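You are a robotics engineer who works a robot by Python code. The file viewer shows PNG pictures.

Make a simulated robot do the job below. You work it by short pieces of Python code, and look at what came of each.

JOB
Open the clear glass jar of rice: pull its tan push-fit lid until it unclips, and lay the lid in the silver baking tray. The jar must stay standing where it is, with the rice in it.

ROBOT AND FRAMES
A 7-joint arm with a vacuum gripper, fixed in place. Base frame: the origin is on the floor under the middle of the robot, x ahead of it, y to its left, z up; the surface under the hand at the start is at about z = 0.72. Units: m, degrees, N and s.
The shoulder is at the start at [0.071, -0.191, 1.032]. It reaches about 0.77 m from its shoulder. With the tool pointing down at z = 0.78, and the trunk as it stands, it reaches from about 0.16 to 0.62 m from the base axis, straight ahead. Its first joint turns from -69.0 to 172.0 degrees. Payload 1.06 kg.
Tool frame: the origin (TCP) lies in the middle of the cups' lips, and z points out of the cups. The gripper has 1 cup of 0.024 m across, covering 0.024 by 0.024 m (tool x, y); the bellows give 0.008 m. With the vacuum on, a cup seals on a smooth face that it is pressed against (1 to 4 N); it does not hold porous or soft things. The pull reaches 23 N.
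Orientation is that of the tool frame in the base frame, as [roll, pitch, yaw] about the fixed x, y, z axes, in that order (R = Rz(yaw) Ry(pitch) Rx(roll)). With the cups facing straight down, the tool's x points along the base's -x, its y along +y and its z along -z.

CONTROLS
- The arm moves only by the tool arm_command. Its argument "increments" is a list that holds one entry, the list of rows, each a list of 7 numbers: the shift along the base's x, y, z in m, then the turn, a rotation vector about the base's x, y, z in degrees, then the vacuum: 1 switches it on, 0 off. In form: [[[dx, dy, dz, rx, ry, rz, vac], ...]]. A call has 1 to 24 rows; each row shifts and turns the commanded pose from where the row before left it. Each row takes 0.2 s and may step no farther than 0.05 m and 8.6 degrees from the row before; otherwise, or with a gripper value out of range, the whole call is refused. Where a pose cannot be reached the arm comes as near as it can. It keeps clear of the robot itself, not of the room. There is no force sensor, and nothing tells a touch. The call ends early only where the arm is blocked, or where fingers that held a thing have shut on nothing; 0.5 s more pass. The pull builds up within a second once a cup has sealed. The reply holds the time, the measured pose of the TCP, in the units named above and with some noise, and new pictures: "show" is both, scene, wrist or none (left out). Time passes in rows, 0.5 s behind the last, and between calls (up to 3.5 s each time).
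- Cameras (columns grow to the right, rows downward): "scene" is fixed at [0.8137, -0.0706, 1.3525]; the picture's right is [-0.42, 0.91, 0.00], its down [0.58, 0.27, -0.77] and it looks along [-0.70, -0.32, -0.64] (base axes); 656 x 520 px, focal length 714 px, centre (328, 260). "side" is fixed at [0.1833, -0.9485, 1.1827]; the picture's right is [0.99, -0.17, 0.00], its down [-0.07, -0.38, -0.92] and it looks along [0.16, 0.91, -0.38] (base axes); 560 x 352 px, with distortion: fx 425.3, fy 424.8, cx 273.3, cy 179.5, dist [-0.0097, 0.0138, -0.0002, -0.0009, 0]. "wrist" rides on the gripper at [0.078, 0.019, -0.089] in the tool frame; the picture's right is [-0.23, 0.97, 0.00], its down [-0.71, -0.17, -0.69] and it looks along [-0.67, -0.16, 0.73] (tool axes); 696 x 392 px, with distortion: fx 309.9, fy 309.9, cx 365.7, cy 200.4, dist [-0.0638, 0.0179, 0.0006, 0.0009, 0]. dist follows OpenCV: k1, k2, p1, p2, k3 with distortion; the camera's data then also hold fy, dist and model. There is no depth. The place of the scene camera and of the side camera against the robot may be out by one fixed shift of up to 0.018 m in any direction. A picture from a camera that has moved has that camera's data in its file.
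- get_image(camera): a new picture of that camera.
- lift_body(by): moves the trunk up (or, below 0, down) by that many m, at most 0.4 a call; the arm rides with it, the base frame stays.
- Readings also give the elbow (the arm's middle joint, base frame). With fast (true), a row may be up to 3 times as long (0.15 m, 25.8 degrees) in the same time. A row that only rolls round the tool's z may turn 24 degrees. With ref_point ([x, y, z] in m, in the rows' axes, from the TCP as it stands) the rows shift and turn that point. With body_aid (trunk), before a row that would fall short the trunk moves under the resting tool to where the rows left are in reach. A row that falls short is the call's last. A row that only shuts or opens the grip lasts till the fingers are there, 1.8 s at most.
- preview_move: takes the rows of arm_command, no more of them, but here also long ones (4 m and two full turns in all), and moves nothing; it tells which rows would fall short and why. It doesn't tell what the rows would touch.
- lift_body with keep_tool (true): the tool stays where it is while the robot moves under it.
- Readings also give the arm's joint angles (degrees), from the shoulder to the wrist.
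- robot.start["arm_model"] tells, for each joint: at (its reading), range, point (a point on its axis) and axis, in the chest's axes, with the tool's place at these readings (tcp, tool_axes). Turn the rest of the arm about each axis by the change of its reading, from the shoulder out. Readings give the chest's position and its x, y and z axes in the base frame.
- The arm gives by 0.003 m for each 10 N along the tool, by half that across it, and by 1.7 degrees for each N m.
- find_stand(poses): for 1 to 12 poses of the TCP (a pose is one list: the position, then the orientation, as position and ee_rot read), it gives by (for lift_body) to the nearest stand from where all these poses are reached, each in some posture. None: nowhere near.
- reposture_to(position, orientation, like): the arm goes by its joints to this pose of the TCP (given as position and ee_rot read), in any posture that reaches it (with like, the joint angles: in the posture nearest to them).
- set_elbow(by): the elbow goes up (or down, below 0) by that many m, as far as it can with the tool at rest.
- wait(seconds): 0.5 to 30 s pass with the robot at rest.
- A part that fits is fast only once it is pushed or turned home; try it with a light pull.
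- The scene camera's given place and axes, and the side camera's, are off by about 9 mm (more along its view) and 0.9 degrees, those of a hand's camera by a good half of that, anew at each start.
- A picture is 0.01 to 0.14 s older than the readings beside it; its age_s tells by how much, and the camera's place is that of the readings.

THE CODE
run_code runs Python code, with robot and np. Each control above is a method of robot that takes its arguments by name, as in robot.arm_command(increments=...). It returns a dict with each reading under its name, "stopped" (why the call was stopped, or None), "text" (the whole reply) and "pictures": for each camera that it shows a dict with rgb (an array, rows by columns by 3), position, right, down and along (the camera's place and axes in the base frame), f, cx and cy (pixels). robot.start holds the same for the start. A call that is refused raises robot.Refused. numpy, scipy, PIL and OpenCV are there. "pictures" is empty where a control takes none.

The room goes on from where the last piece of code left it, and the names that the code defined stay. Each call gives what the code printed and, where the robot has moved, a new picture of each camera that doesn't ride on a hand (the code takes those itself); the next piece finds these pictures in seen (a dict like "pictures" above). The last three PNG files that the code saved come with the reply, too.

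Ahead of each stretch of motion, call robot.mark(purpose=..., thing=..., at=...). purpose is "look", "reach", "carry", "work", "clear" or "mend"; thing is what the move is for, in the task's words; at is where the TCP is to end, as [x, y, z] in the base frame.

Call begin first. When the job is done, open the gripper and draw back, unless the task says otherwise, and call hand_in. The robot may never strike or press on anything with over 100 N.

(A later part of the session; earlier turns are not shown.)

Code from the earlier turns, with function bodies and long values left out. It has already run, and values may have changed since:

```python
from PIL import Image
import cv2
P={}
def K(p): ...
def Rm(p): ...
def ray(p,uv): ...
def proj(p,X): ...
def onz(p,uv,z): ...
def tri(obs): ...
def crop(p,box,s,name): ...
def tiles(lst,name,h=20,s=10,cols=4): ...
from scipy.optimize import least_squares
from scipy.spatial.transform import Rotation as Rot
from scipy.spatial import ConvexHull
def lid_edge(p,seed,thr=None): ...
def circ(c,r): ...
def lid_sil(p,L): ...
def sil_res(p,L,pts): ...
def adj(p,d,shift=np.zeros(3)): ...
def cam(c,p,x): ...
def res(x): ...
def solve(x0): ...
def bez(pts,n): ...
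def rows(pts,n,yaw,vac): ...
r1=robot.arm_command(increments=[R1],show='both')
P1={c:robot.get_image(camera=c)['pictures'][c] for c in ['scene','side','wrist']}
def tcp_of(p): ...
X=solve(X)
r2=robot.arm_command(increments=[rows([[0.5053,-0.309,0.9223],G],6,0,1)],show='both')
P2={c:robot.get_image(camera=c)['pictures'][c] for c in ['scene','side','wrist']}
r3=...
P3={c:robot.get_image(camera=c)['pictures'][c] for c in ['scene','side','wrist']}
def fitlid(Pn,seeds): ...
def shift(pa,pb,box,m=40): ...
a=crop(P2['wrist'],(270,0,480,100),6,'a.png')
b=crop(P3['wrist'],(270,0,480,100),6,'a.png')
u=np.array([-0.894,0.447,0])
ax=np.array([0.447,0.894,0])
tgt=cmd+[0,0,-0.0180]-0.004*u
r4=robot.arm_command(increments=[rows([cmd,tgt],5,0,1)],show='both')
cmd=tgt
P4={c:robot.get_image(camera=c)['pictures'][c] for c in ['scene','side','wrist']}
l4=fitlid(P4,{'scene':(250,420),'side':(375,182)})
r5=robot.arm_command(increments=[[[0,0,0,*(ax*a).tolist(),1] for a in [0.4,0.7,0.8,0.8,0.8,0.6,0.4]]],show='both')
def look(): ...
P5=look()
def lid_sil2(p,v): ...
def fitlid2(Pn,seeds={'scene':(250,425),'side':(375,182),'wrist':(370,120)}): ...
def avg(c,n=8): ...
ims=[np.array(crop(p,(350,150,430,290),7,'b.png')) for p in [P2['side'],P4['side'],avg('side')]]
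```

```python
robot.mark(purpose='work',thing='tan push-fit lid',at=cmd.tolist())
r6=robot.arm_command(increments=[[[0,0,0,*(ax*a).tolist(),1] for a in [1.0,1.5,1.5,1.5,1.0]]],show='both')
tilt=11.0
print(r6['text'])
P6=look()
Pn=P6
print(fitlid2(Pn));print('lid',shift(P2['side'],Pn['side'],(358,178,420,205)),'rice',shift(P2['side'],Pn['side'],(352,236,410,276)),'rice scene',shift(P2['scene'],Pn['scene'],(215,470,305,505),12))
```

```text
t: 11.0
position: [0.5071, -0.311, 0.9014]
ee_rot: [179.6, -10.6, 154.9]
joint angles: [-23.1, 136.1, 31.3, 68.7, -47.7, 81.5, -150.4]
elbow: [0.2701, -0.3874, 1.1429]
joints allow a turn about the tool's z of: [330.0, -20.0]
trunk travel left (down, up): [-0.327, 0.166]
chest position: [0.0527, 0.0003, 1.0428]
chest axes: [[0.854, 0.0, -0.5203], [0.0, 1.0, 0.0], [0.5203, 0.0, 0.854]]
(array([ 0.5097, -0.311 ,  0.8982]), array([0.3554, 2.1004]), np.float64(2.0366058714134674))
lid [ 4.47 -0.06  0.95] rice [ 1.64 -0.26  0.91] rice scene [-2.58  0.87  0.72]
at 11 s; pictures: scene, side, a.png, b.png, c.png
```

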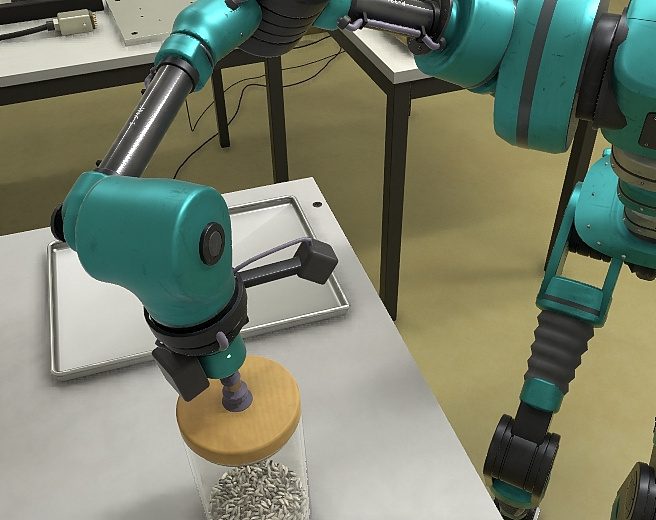

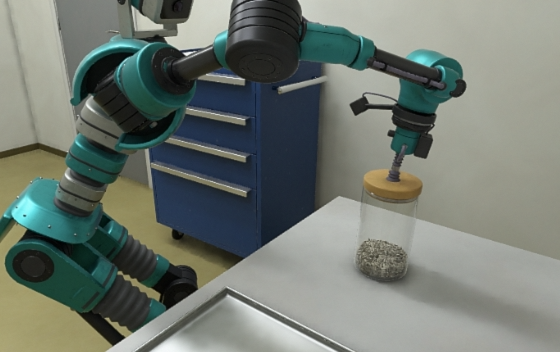

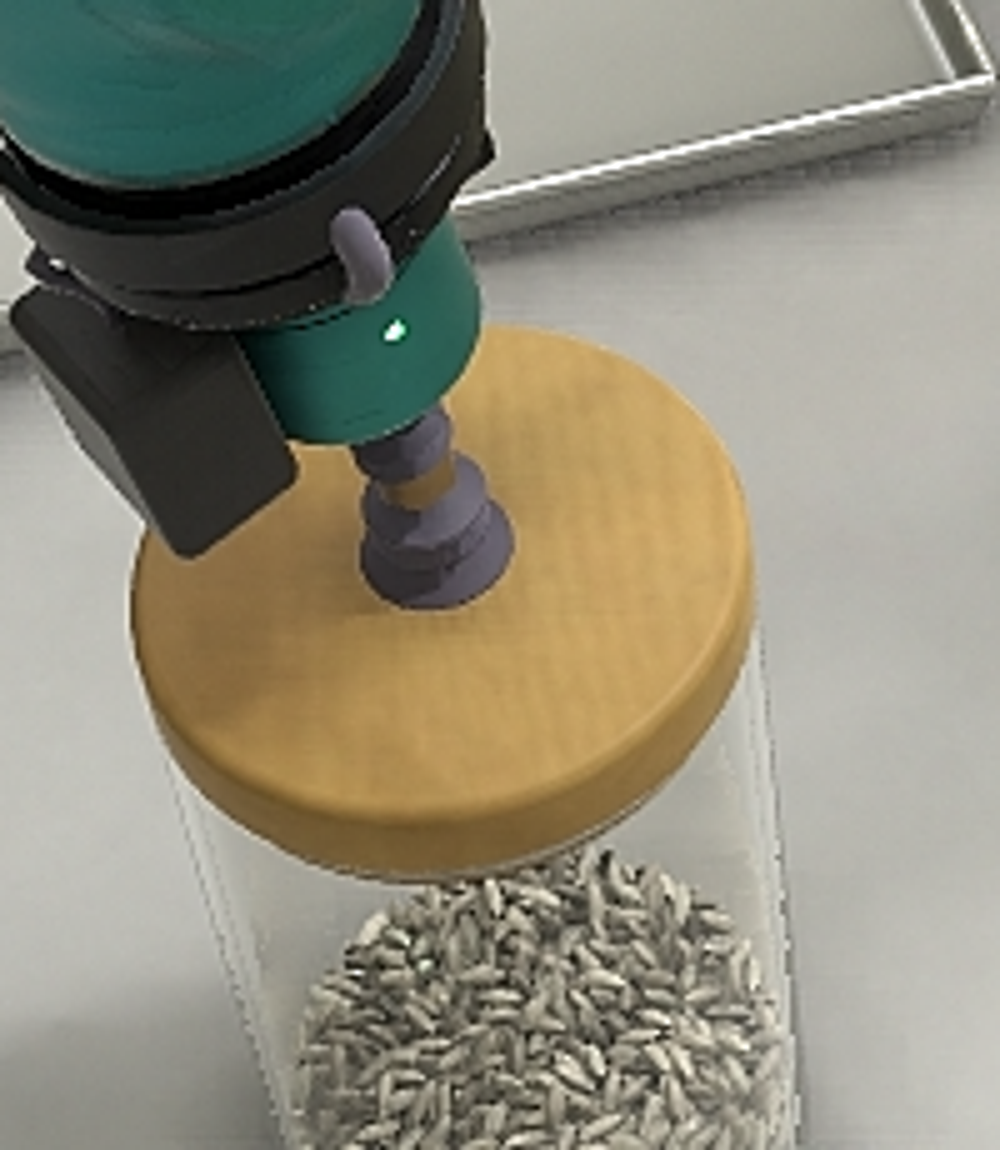

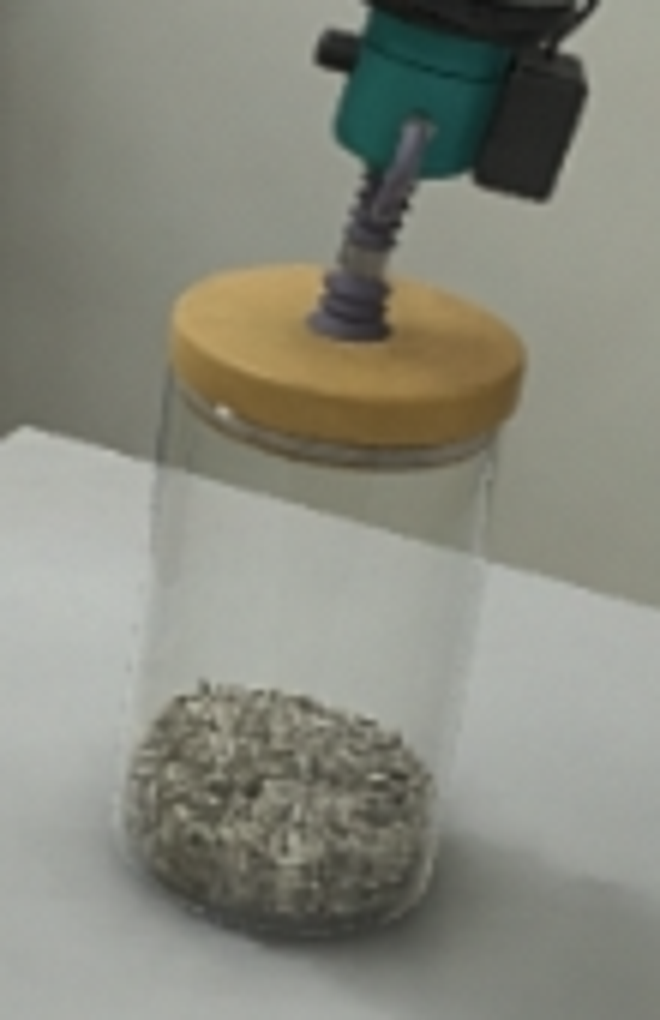

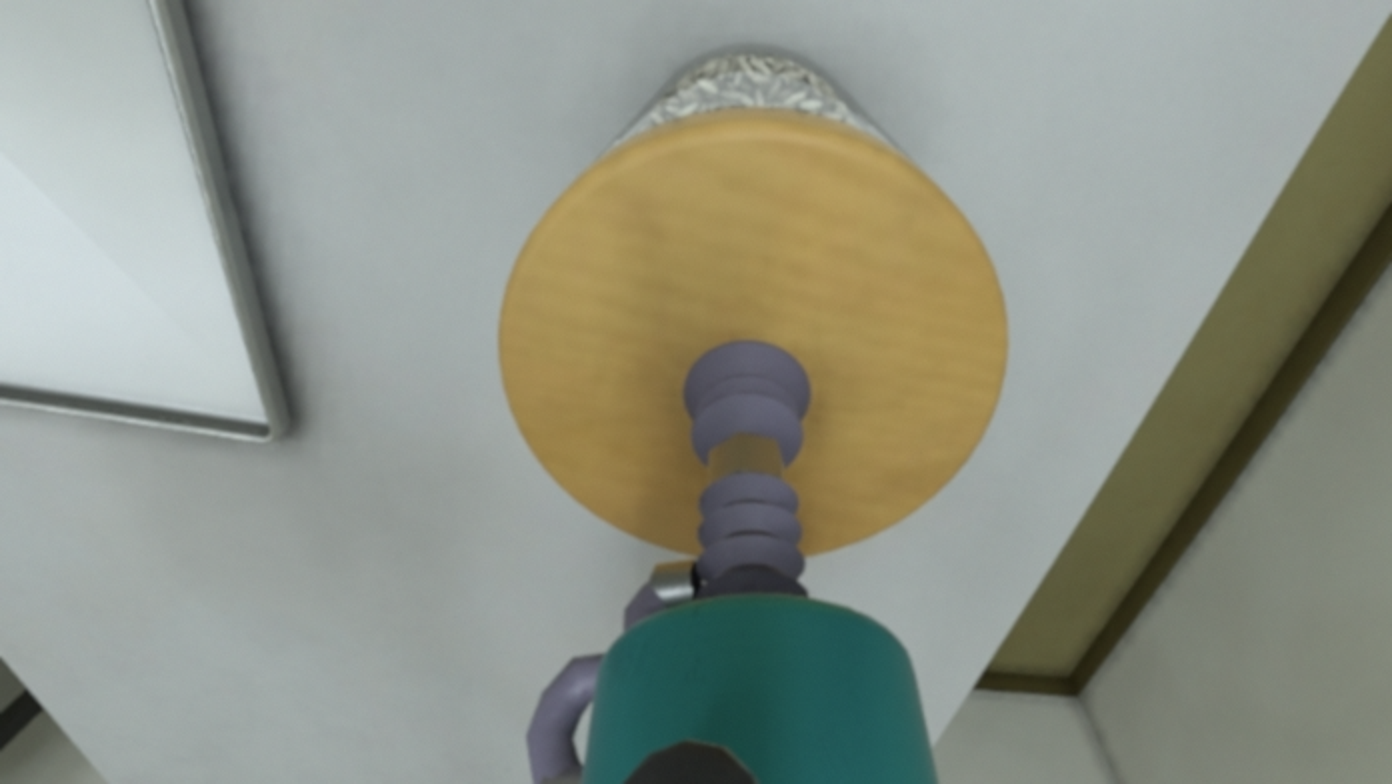

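```python
def ecc(pa,pb,box):
    x0,y0,x1,y1=box
    a=cv2.GaussianBlur(cv2.cvtColor(pa['rgb'],cv2.COLOR_RGB2GRAY).astype(np.float32)*0+pa['rgb'][...,2].astype(np.float32),(0,0),1)[y0:y1,x0:x1]
    b=cv2.GaussianBlur(pb['rgb'][...,2].astype(np.float32),(0,0),1)[y0:y1,x0:x1]
    W=np.eye(2,3,dtype=np.float32)
    cc,W=cv2.findTransformECC(a.copy(),b.copy(),W,cv2.MOTION_TRANSLATION,(3,100,1e-6))
    return np.round(W[:,2],3)
now={c:robot.get_image(camera=c)['pictures'][c] for c in ['scene','side','wrist']}
for r,Pn,box in [(r1,P1,(250,10,500,160)),(r2,P2,(0,100,160,230)),(r3,P3,(0,100,160,230)),(r4,P4,(0,100,160,230)),(r5,P5,(0,100,160,230)),(r6,P6,(0,100,160,240)),(r6,now,(0,100,160,240))]:
    a=r['pictures']['wrist'];b=Pn['wrist']
    print(r['t'],a['age_s'],b['age_s'],ecc(a,b,box),r['pictures']['scene']['age_s'],Pn['scene']['age_s'],ecc(r['pictures']['scene'],Pn['scene'],(60,100,290,330)),tcp_of(a),tcp_of(b),r['position'])
R4=Rm(P4['wrist'])
for Pn in [P1,P2,P3,P5,P6,now]:
    v=np.degrees(Rot.from_matrix(Rm(Pn['wrist']).T@R4).as_rotvec()); print(v,v@ax)
```

```text
2.6 0.043 0.043 [-0.003 -0.004] 0.041 0.041 [-0.004  0.004] [ 0.5048 -0.3091  0.9222] [ 0.5048 -0.3091  0.9222] [0.5051, -0.3079, 0.9235]
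4.2 0.023 0.023 [ 0.004 -0.006] 0.021 0.021 [-0.     0.001] [ 0.5048 -0.3098  0.8983] [ 0.5048 -0.3098  0.8983] [0.5037, -0.3082, 0.8991]
6.5 0.046 0.046 [0.005 0.006] 0.044 0.044 [-0.003 -0.003] [ 0.5039 -0.3091  0.9167] [ 0.5039 -0.3091  0.9167] [0.5047, -0.3084, 0.9179]
7.9 0.049 0.049 [ 0.009 -0.   ] 0.047 0.047 [-0. -0.] [ 0.5088 -0.3121  0.9007] [ 0.5088 -0.3121  0.9007] [0.5081, -0.3113, 0.9009]
9.6 0.037 0.037 [ 0.003 -0.004] 0.035 0.035 [ 0.053 -0.018] [ 0.5085 -0.31    0.9011] [ 0.5085 -0.31    0.9011] [0.5082, -0.3105, 0.9011]
11.0 0.04 0.04 [0.012 0.005] 0.038 0.038 [ 0.001 -0.003] [ 0.5081 -0.3119  0.9013] [ 0.5081 -0.3119  0.9013] [0.5071, -0.311, 0.9014]
11.0 0.04 0.04 [-0.005  0.013] 0.038 0.038 [ 0.    -0.001] [ 0.5081 -0.3119  0.9013] [ 0.5081 -0.3119  0.9013] [0.5071, -0.311, 0.9014]
[-0.0319  0.0723 -0.0087] 0.05036131085134998
[ 0.0544 -0.1981  0.0003] -0.15279753929896212
[-0.0465  0.0696 -0.0471] 0.041411738177551324
[ 2.1584  3.7313 -0.1682] 4.300616581009449
[ 5.0361  9.497  -0.1524] 10.741439512919767
[ 5.0361  9.497  -0.1524] 10.741439512919767
at 11 s; pictures: none, as the robot has not moved
```

```python
tgt=np.array([0.5043,-0.3081,0.8980])
W,e=bez([cmd,tgt],5)
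R=[[*map(float,d),*(-ax*tilt*de).tolist(),1] for d,de in zip(np.diff(W,axis=0),np.diff(e))]
robot.mark(purpose='mend',thing='clear glass jar of rice',at=tgt.tolist())
r7=robot.arm_command(increments=[R],show='both'); cmd=tgt; tilt=0
print(r7['text'])
P7=Pn=look()
print(fitlid2(Pn));print('lid',shift(P2['side'],Pn['side'],(358,178,420,205)),'rice',shift(P2['side'],Pn['side'],(352,236,410,276)),'rice scene',shift(P2['scene'],Pn['scene'],(215,470,305,505),12))
print(robot.preview_move(increments=[[[0,0,0.15,0,0,0,1]]])['text'])
```

```text
t: 12.3
position: [0.5049, -0.3096, 0.8999]
ee_rot: [-180.0, -0.1, 155.0]
joint angles: [-16.9, 133.5, 29.6, 79.5, -56.3, 71.4, -142.6]
elbow: [0.2503, -0.4008, 1.1587]
joints allow a turn about the tool's z of: [320.0, -30.0]
trunk travel left (down, up): [-0.327, 0.166]
chest position: [0.0528, 0.0003, 1.0428]
chest axes: [[0.854, 0.0, -0.5203], [0.0, 1.0, 0.0], [0.5203, 0.0, 0.854]]
(array([ 0.5058, -0.3078,  0.8977]), array([-1.0076, -0.4069]), np.float64(-0.8141828865965824))
lid [ 1.36 -0.39  0.94] rice [ 2.81 -0.21  0.92] rice scene [-3.73  3.24  0.66]
every row is in reach
at 12 s; pictures: scene, side, a.png, b.png, c.png
```

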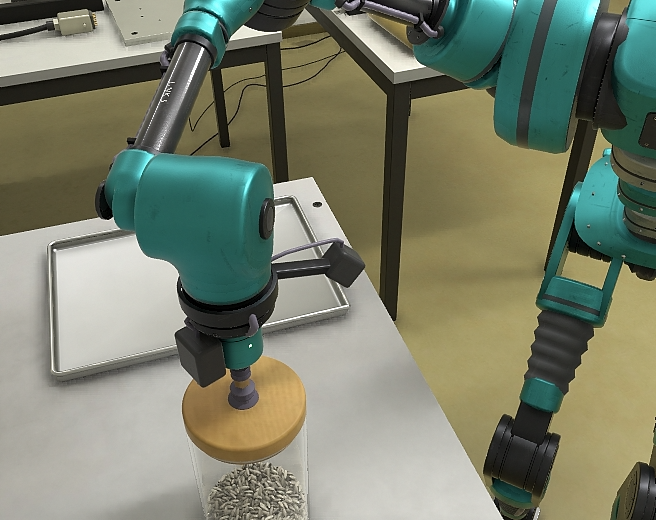

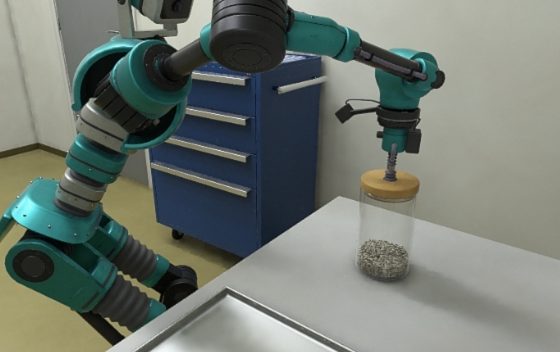

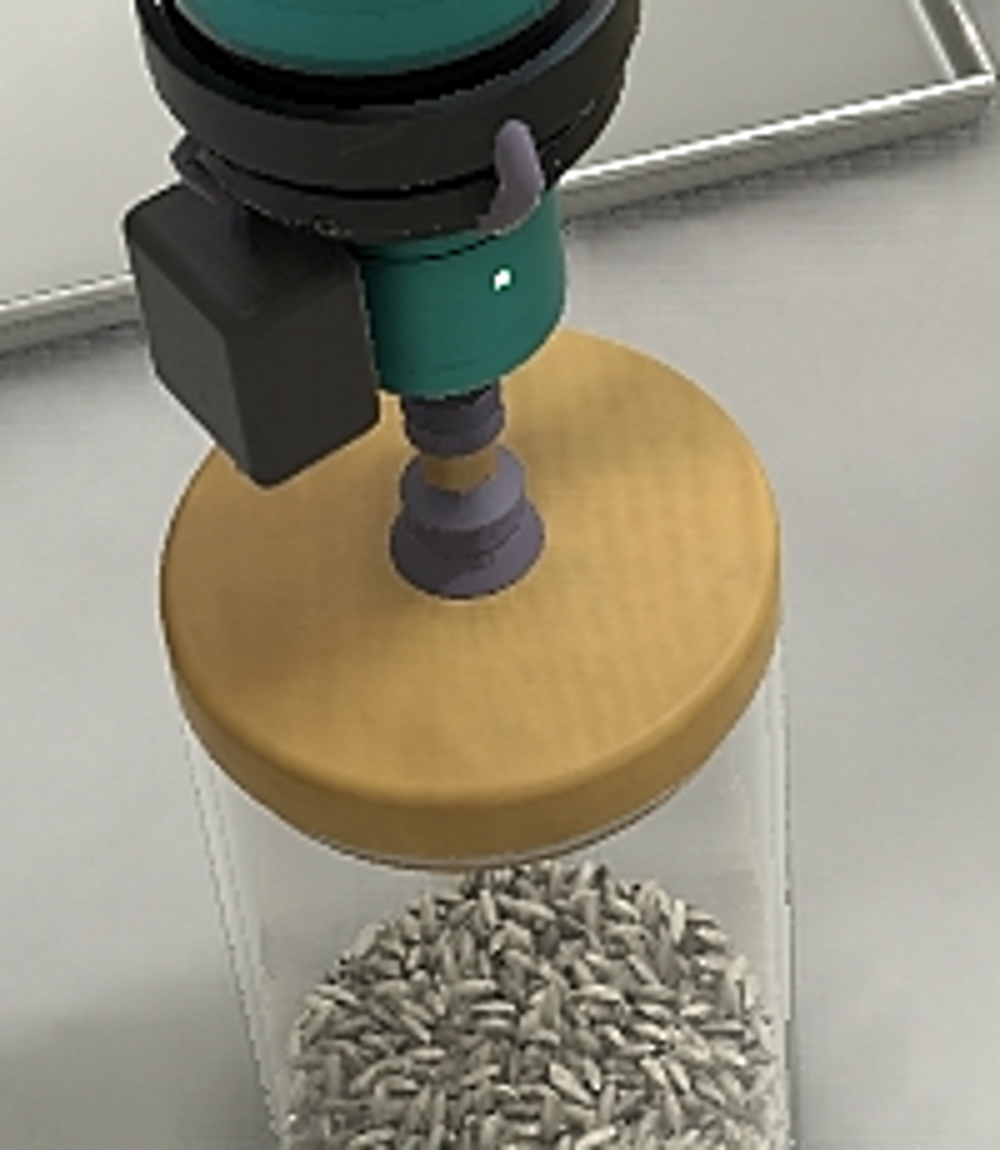

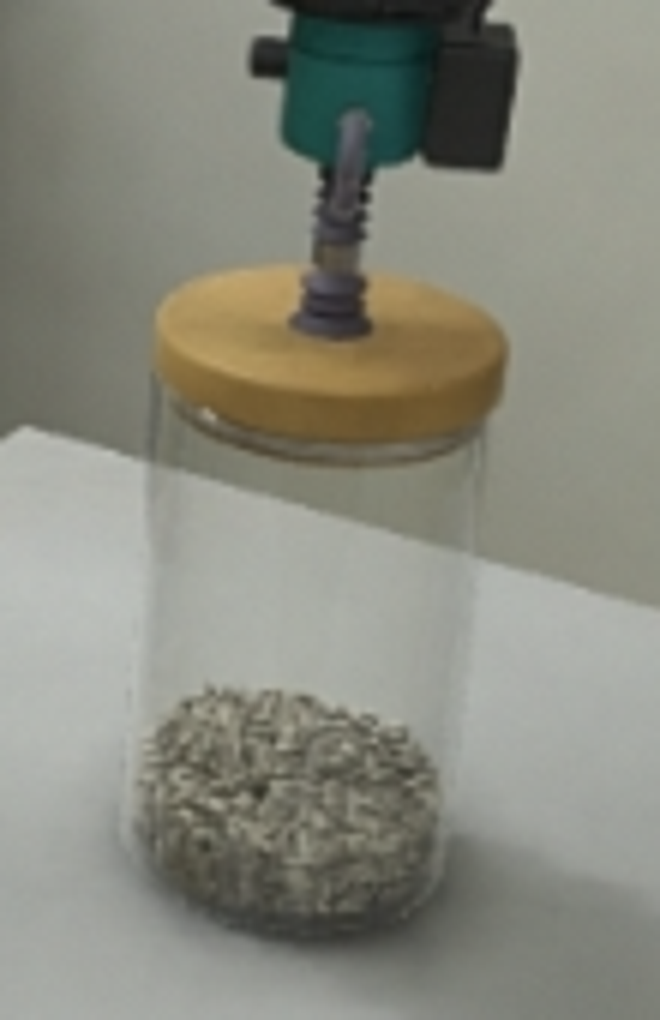

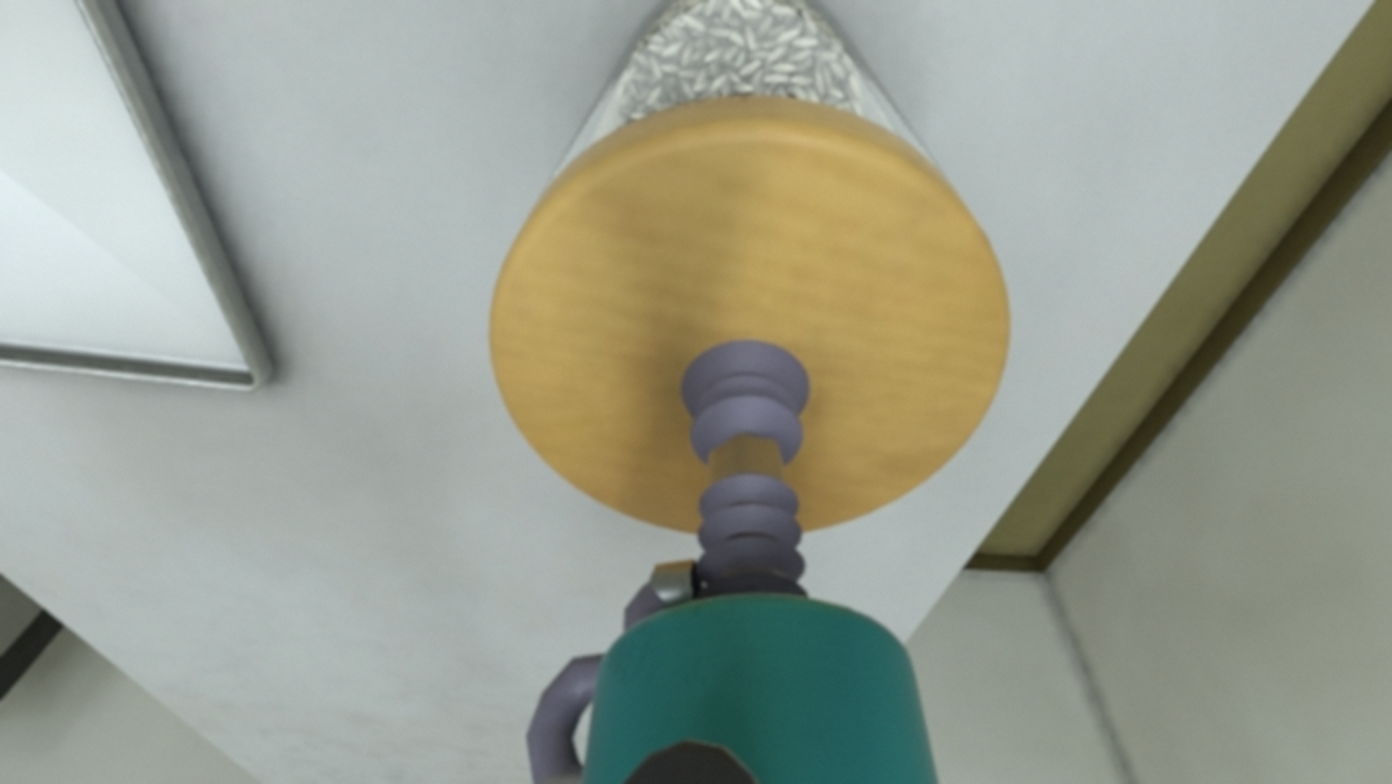

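```python
R=[[0.0022,-0.0012,-0.002,0,0,0,1],[0,0,0,0,0,0,1],[0,0,0.14,0,0,0,1]]
tgt=cmd+np.array(R)[:,:3].sum(0)
robot.mark(purpose='work',thing='tan push-fit lid',at=tgt.tolist())
r8=robot.arm_command(increments=[R],fast=True,show='both'); cmd=tgt
print(r8['text'],r8['stopped'])
P8=Pn={c:robot.get_image(camera=c)['pictures'][c] for c in ['scene','side','wrist']}
crop(Pn['scene'],(120,200,350,520),4,'a.png');crop(Pn['side'],(325,55,455,295),5,'b.png');crop(Pn['wrist'],(0,0,696,392),2,'c.png')
```

```text
t: 13.5
position: [0.5037, -0.3096, 1.0341]
ee_rot: [-179.9, -0.1, 155.0]
joint angles: [-5.9, 138.0, 31.6, 69.4, -50.5, 89.3, -147.5]
elbow: [0.2286, -0.384, 1.2042]
joints allow a turn about the tool's z of: [320.0, -30.0]
trunk travel left (down, up): [-0.327, 0.166]
chest position: [0.053, 0.0003, 1.0427]
chest axes: [[0.8538, 0.0, -0.5206], [0.0, 1.0, 0.0], [0.5206, 0.0, 0.8538]] None
at 14 s; pictures: scene, side, a.png, b.png, c.png
```

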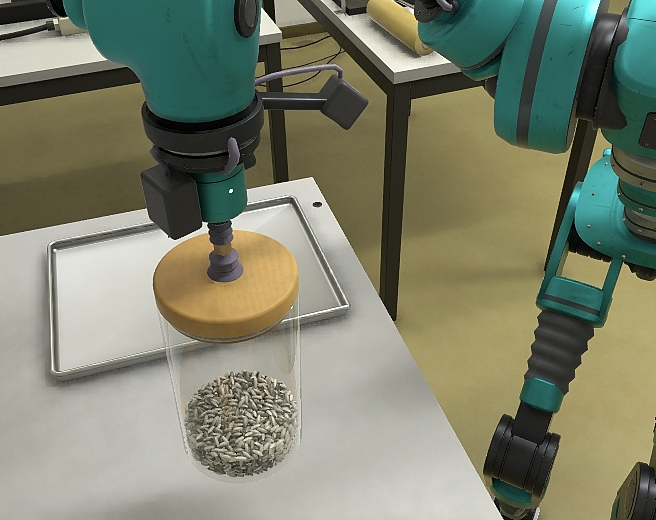

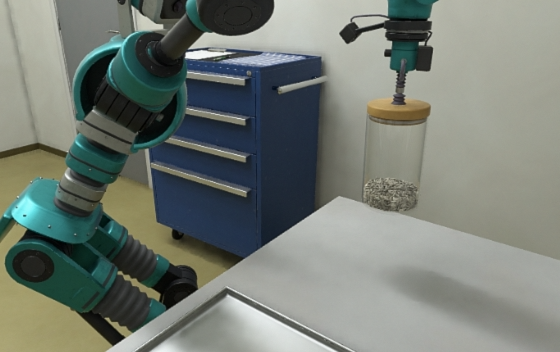

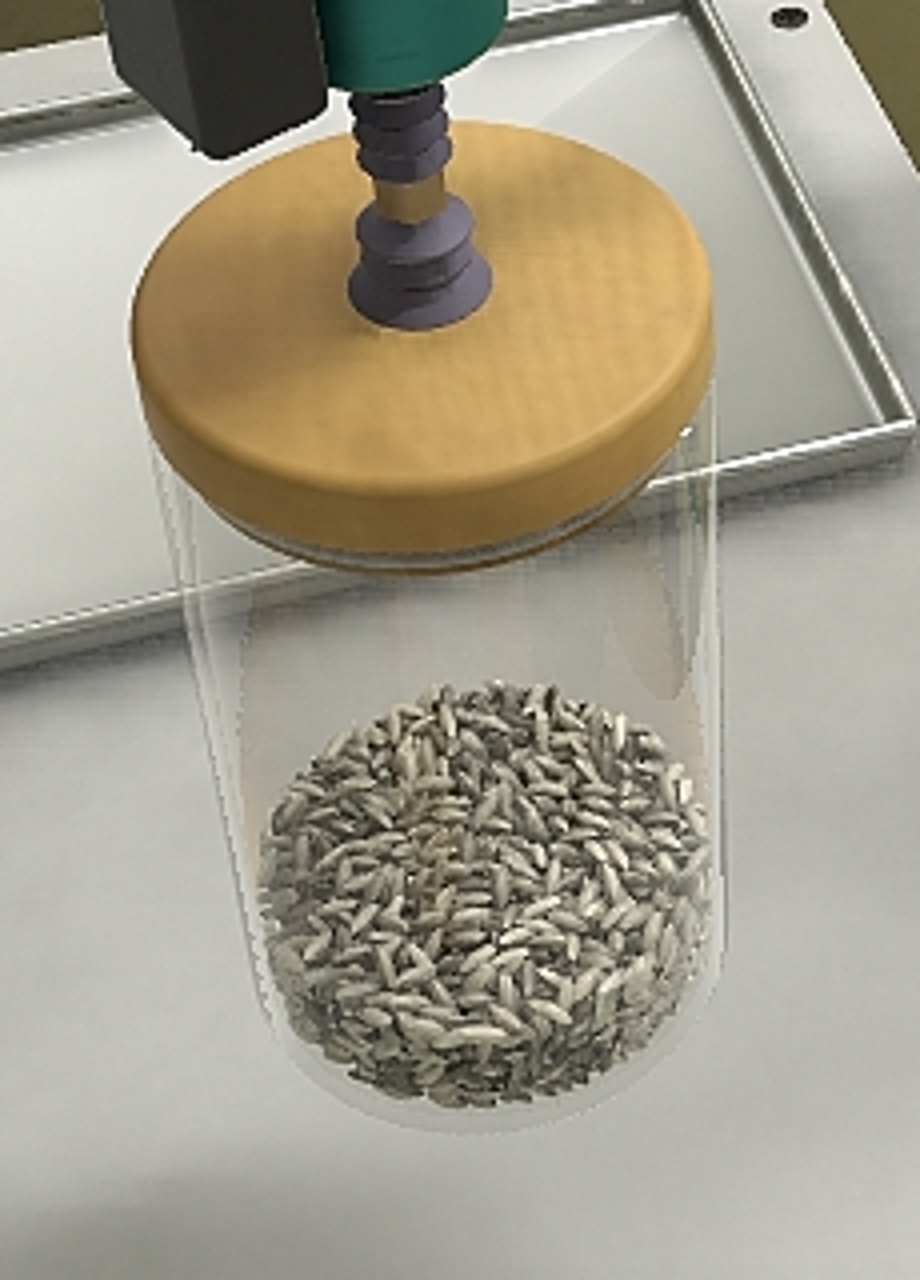

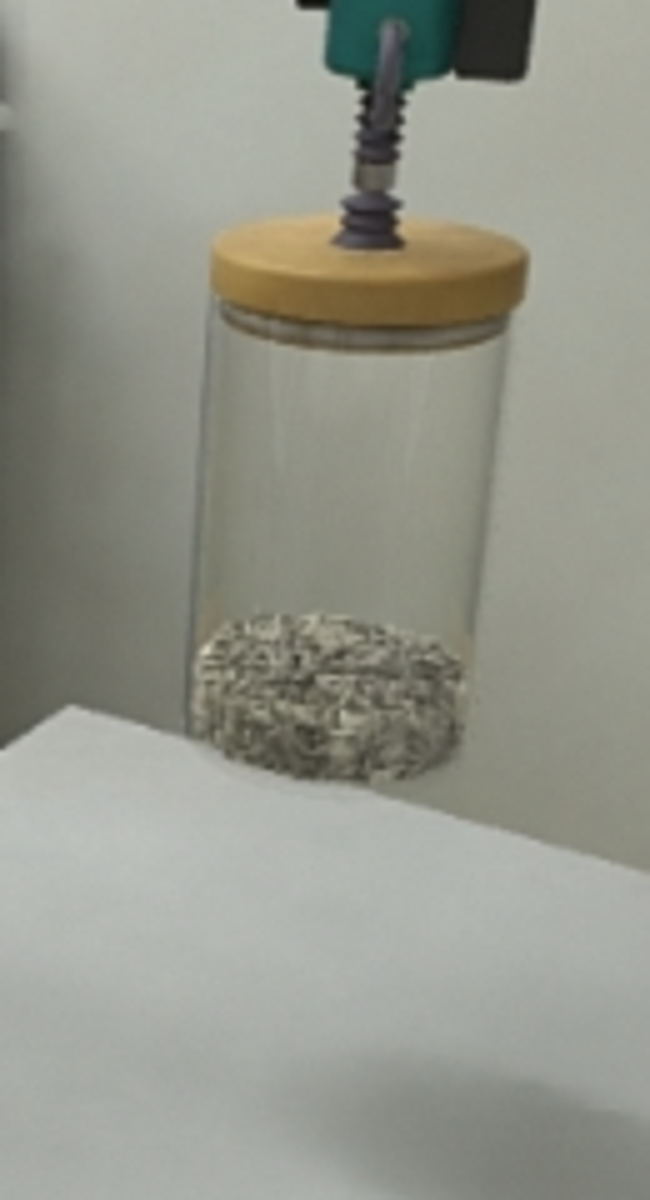

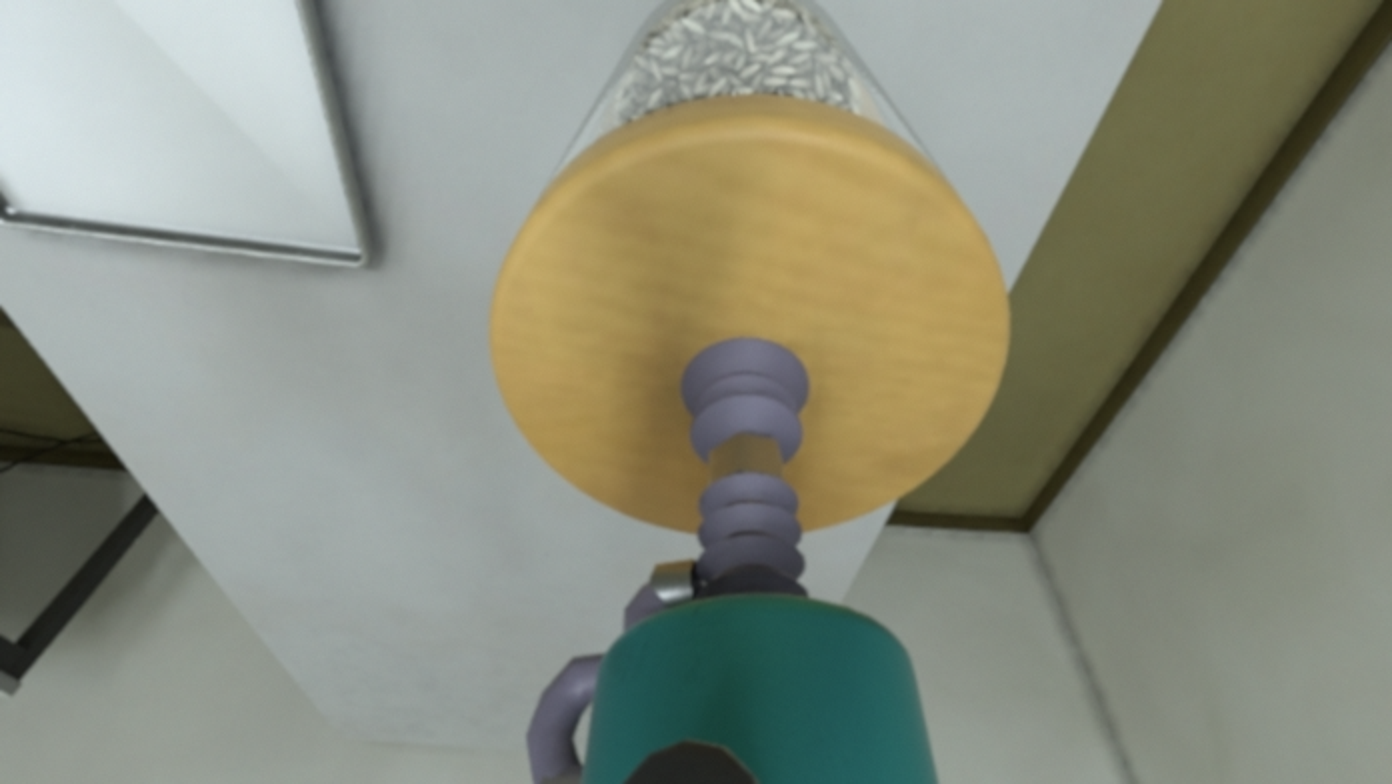

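```python
g=robot.get_image(camera='wrist')['pictures']['wrist'];print(tcp_of(P8['wrist']),tcp_of(g),ecc(P8['side'],robot.get_image(camera='side')['pictures']['side'],(335,0,450,130)))
tgt=np.array([0.5042,-0.3082,0.8992])
robot.mark(purpose='mend',thing='clear glass jar of rice',at=tgt.tolist())
R=rows([cmd,tgt+[0,0,0.004]],11,0,1)+[[0,0,-0.0025,0,0,0,1],[0,0,-0.0015,0,0,0,1]]
r9=robot.arm_command(increments=[R],show='both'); cmd=tgt
print(r9['text'])
P9=Pn=look()
print(fitlid2(Pn));print('lid',shift(P2['side'],Pn['side'],(358,178,420,205)),'rice',shift(P2['side'],Pn['side'],(352,236,410,276)),'rice scene',shift(P2['scene'],Pn['scene'],(215,470,305,505),12))
```

```text
[ 0.5031 -0.3092  1.034 ] [ 0.5031 -0.3092  1.034 ] [ 0.001 -0.003]
t: 16.6
position: [0.5035, -0.3084, 0.9015]
ee_rot: [-179.9, 0.0, 155.0]
joint angles: [-16.2, 133.8, 28.7, 80.1, -55.9, 71.0, -142.5]
elbow: [0.2496, -0.3989, 1.1628]
joints allow a turn about the tool's z of: [320.0, -30.0]
trunk travel left (down, up): [-0.327, 0.166]
chest position: [0.053, 0.0002, 1.0428]
chest axes: [[0.8539, 0.0, -0.5204], [0.0, 1.0, 0.0001], [0.5204, -0.0001, 0.8539]]
(array([ 0.5046, -0.3073,  0.8981]), array([-1.4869, -0.5709]), np.float64(-1.1750468846810034))
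lid [ 0.49 -0.84  0.94] rice [ 2.82 -0.09  0.92] rice scene [-4.42  2.47  0.61]
at 17 s; pictures: scene, side, a.png, b.png, c.png
```

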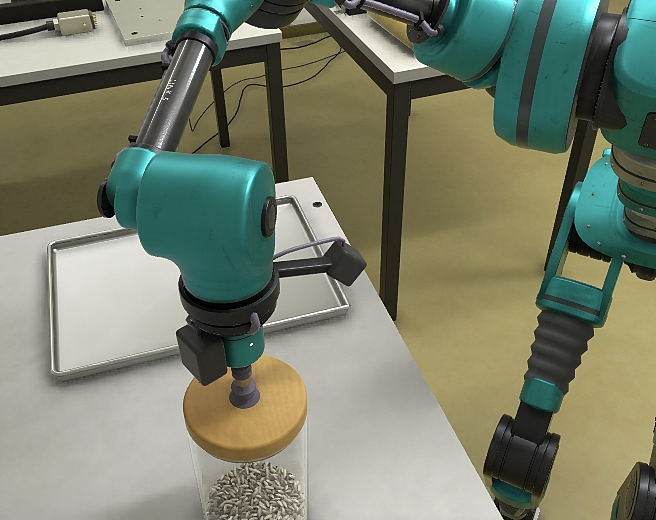

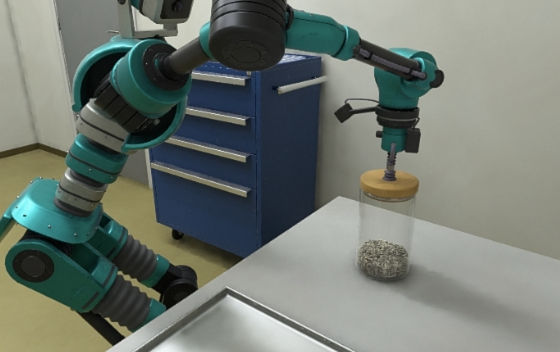

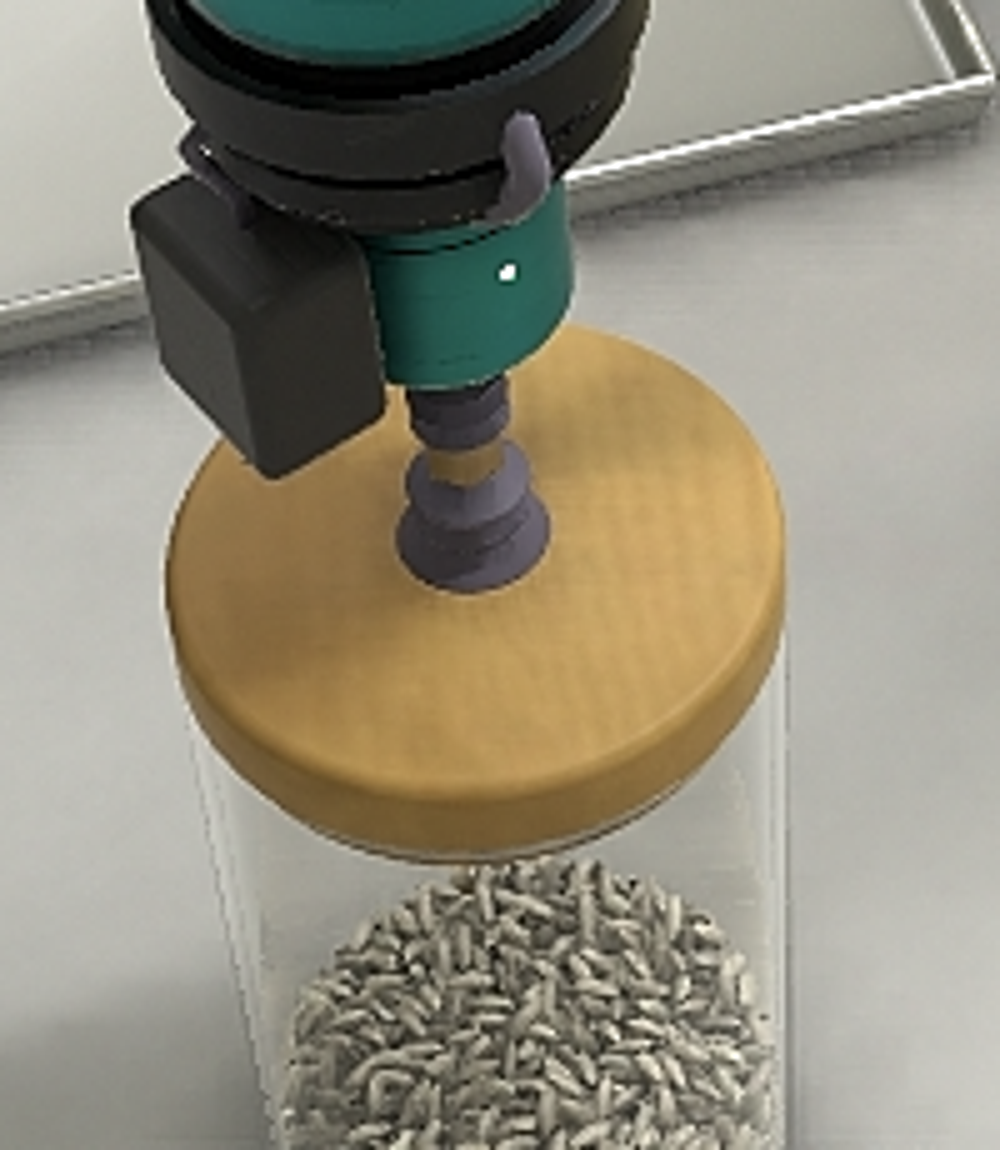

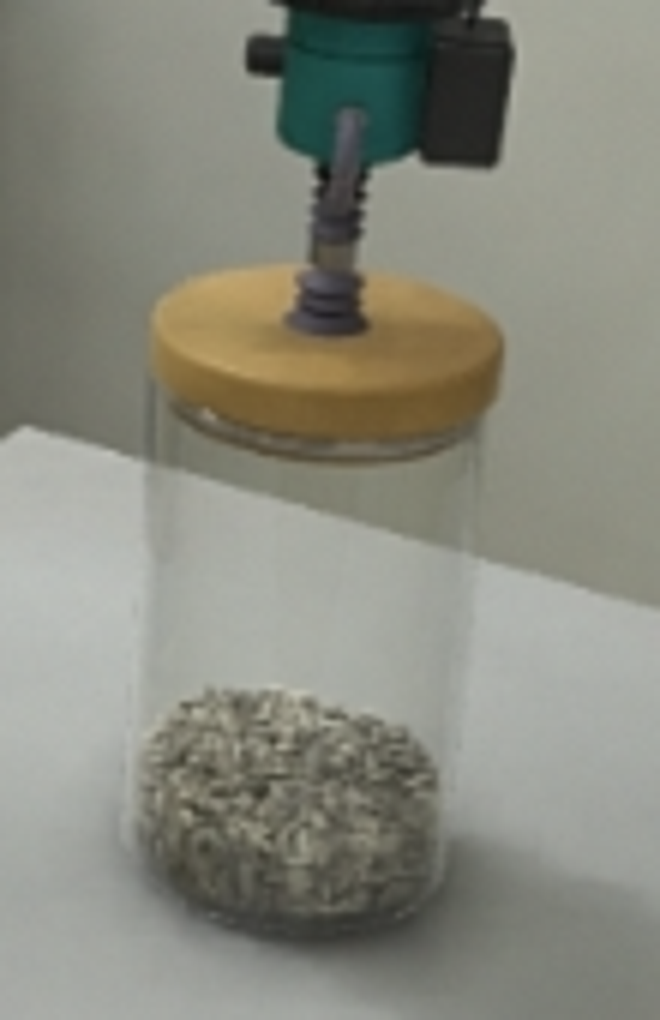

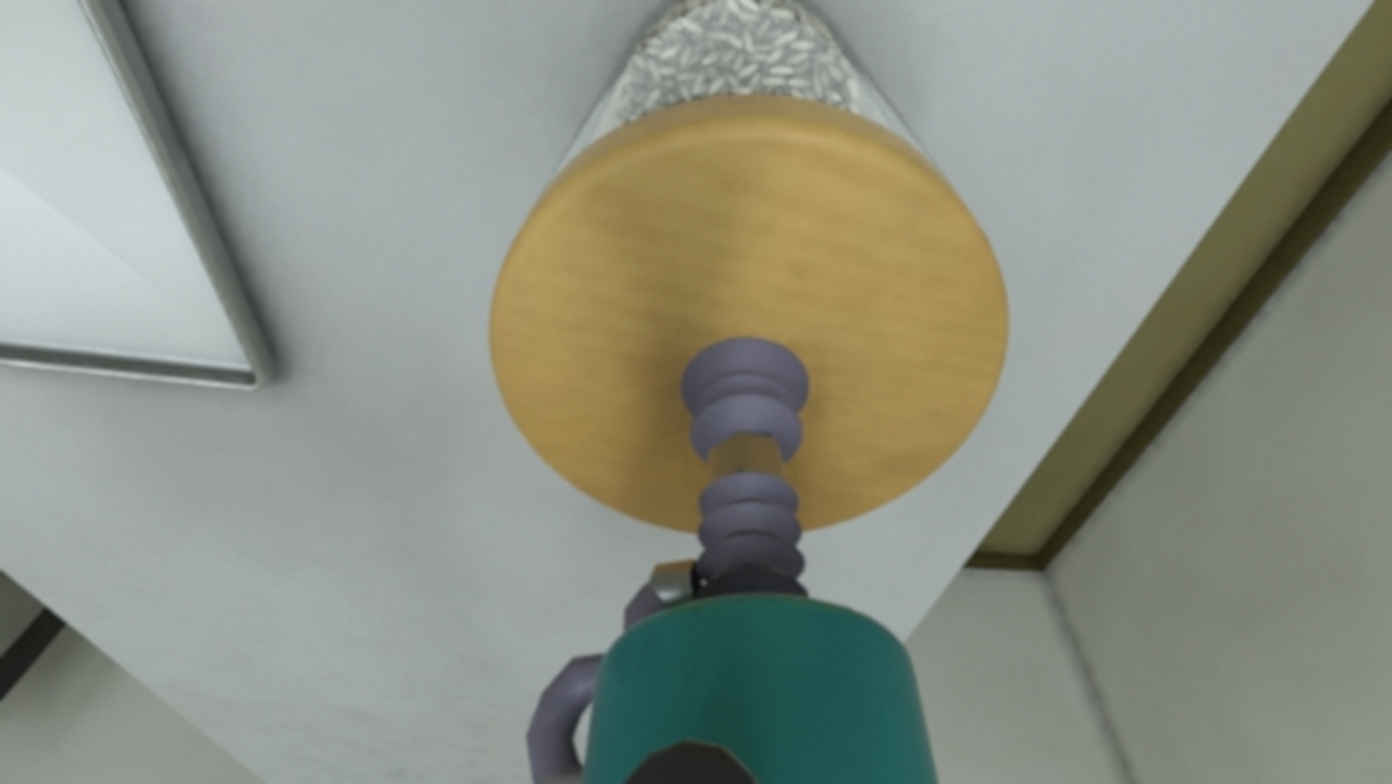

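```python
tgt=np.array([0.508,-0.310,0.905])+0.034*u
robot.mark(purpose='mend',thing='tan push-fit lid',at=tgt.tolist())
R=[[0,0,0,0,0,0,0]]*3+rows([cmd,cmd+[0,0,0.016],tgt+[0,0,0.008],tgt],6,0,0)
r10=robot.arm_command(increments=[R],show='both'); cmd=tgt
print(r10['text'])
P10=Pn=look()
print(fitlid2(Pn,{'scene':(250,425),'side':(400,186),'wrist':(300,200)}),tcp_of(Pn['wrist']),cmd);print('lid',shift(P1['side'],Pn['side'],(385,178,420,205)),'rice',shift(P2['side'],Pn['side'],(352,236,410,276)))
```

```text
t: 19.1
position: [0.4774, -0.2948, 0.9069]
ee_rot: [-180.0, 0.2, 155.0]
joint angles: [-11.6, 131.7, 27.5, 88.0, -58.2, 70.4, -137.6]
elbow: [0.2323, -0.4082, 1.1691]
joints allow a turn about the tool's z of: [320.0, -40.0]
trunk travel left (down, up): [-0.327, 0.166]
chest position: [0.0528, 0.0003, 1.0428]
chest axes: [[0.854, 0.0, -0.5203], [0.0, 1.0, 0.0], [0.5203, 0.0, 0.854]]
(array([ 0.5087, -0.3104,  0.8969]), array([-0.8078,  0.0953]), np.float64(-0.2758773445693329)) [ 0.478  -0.2952  0.9049] [ 0.4776 -0.2948  0.905 ]
lid [3.69 0.26 0.92] rice [3.15 0.54 0.9 ]
at 19 s; pictures: scene, side, a.png, b.png, c.png
```

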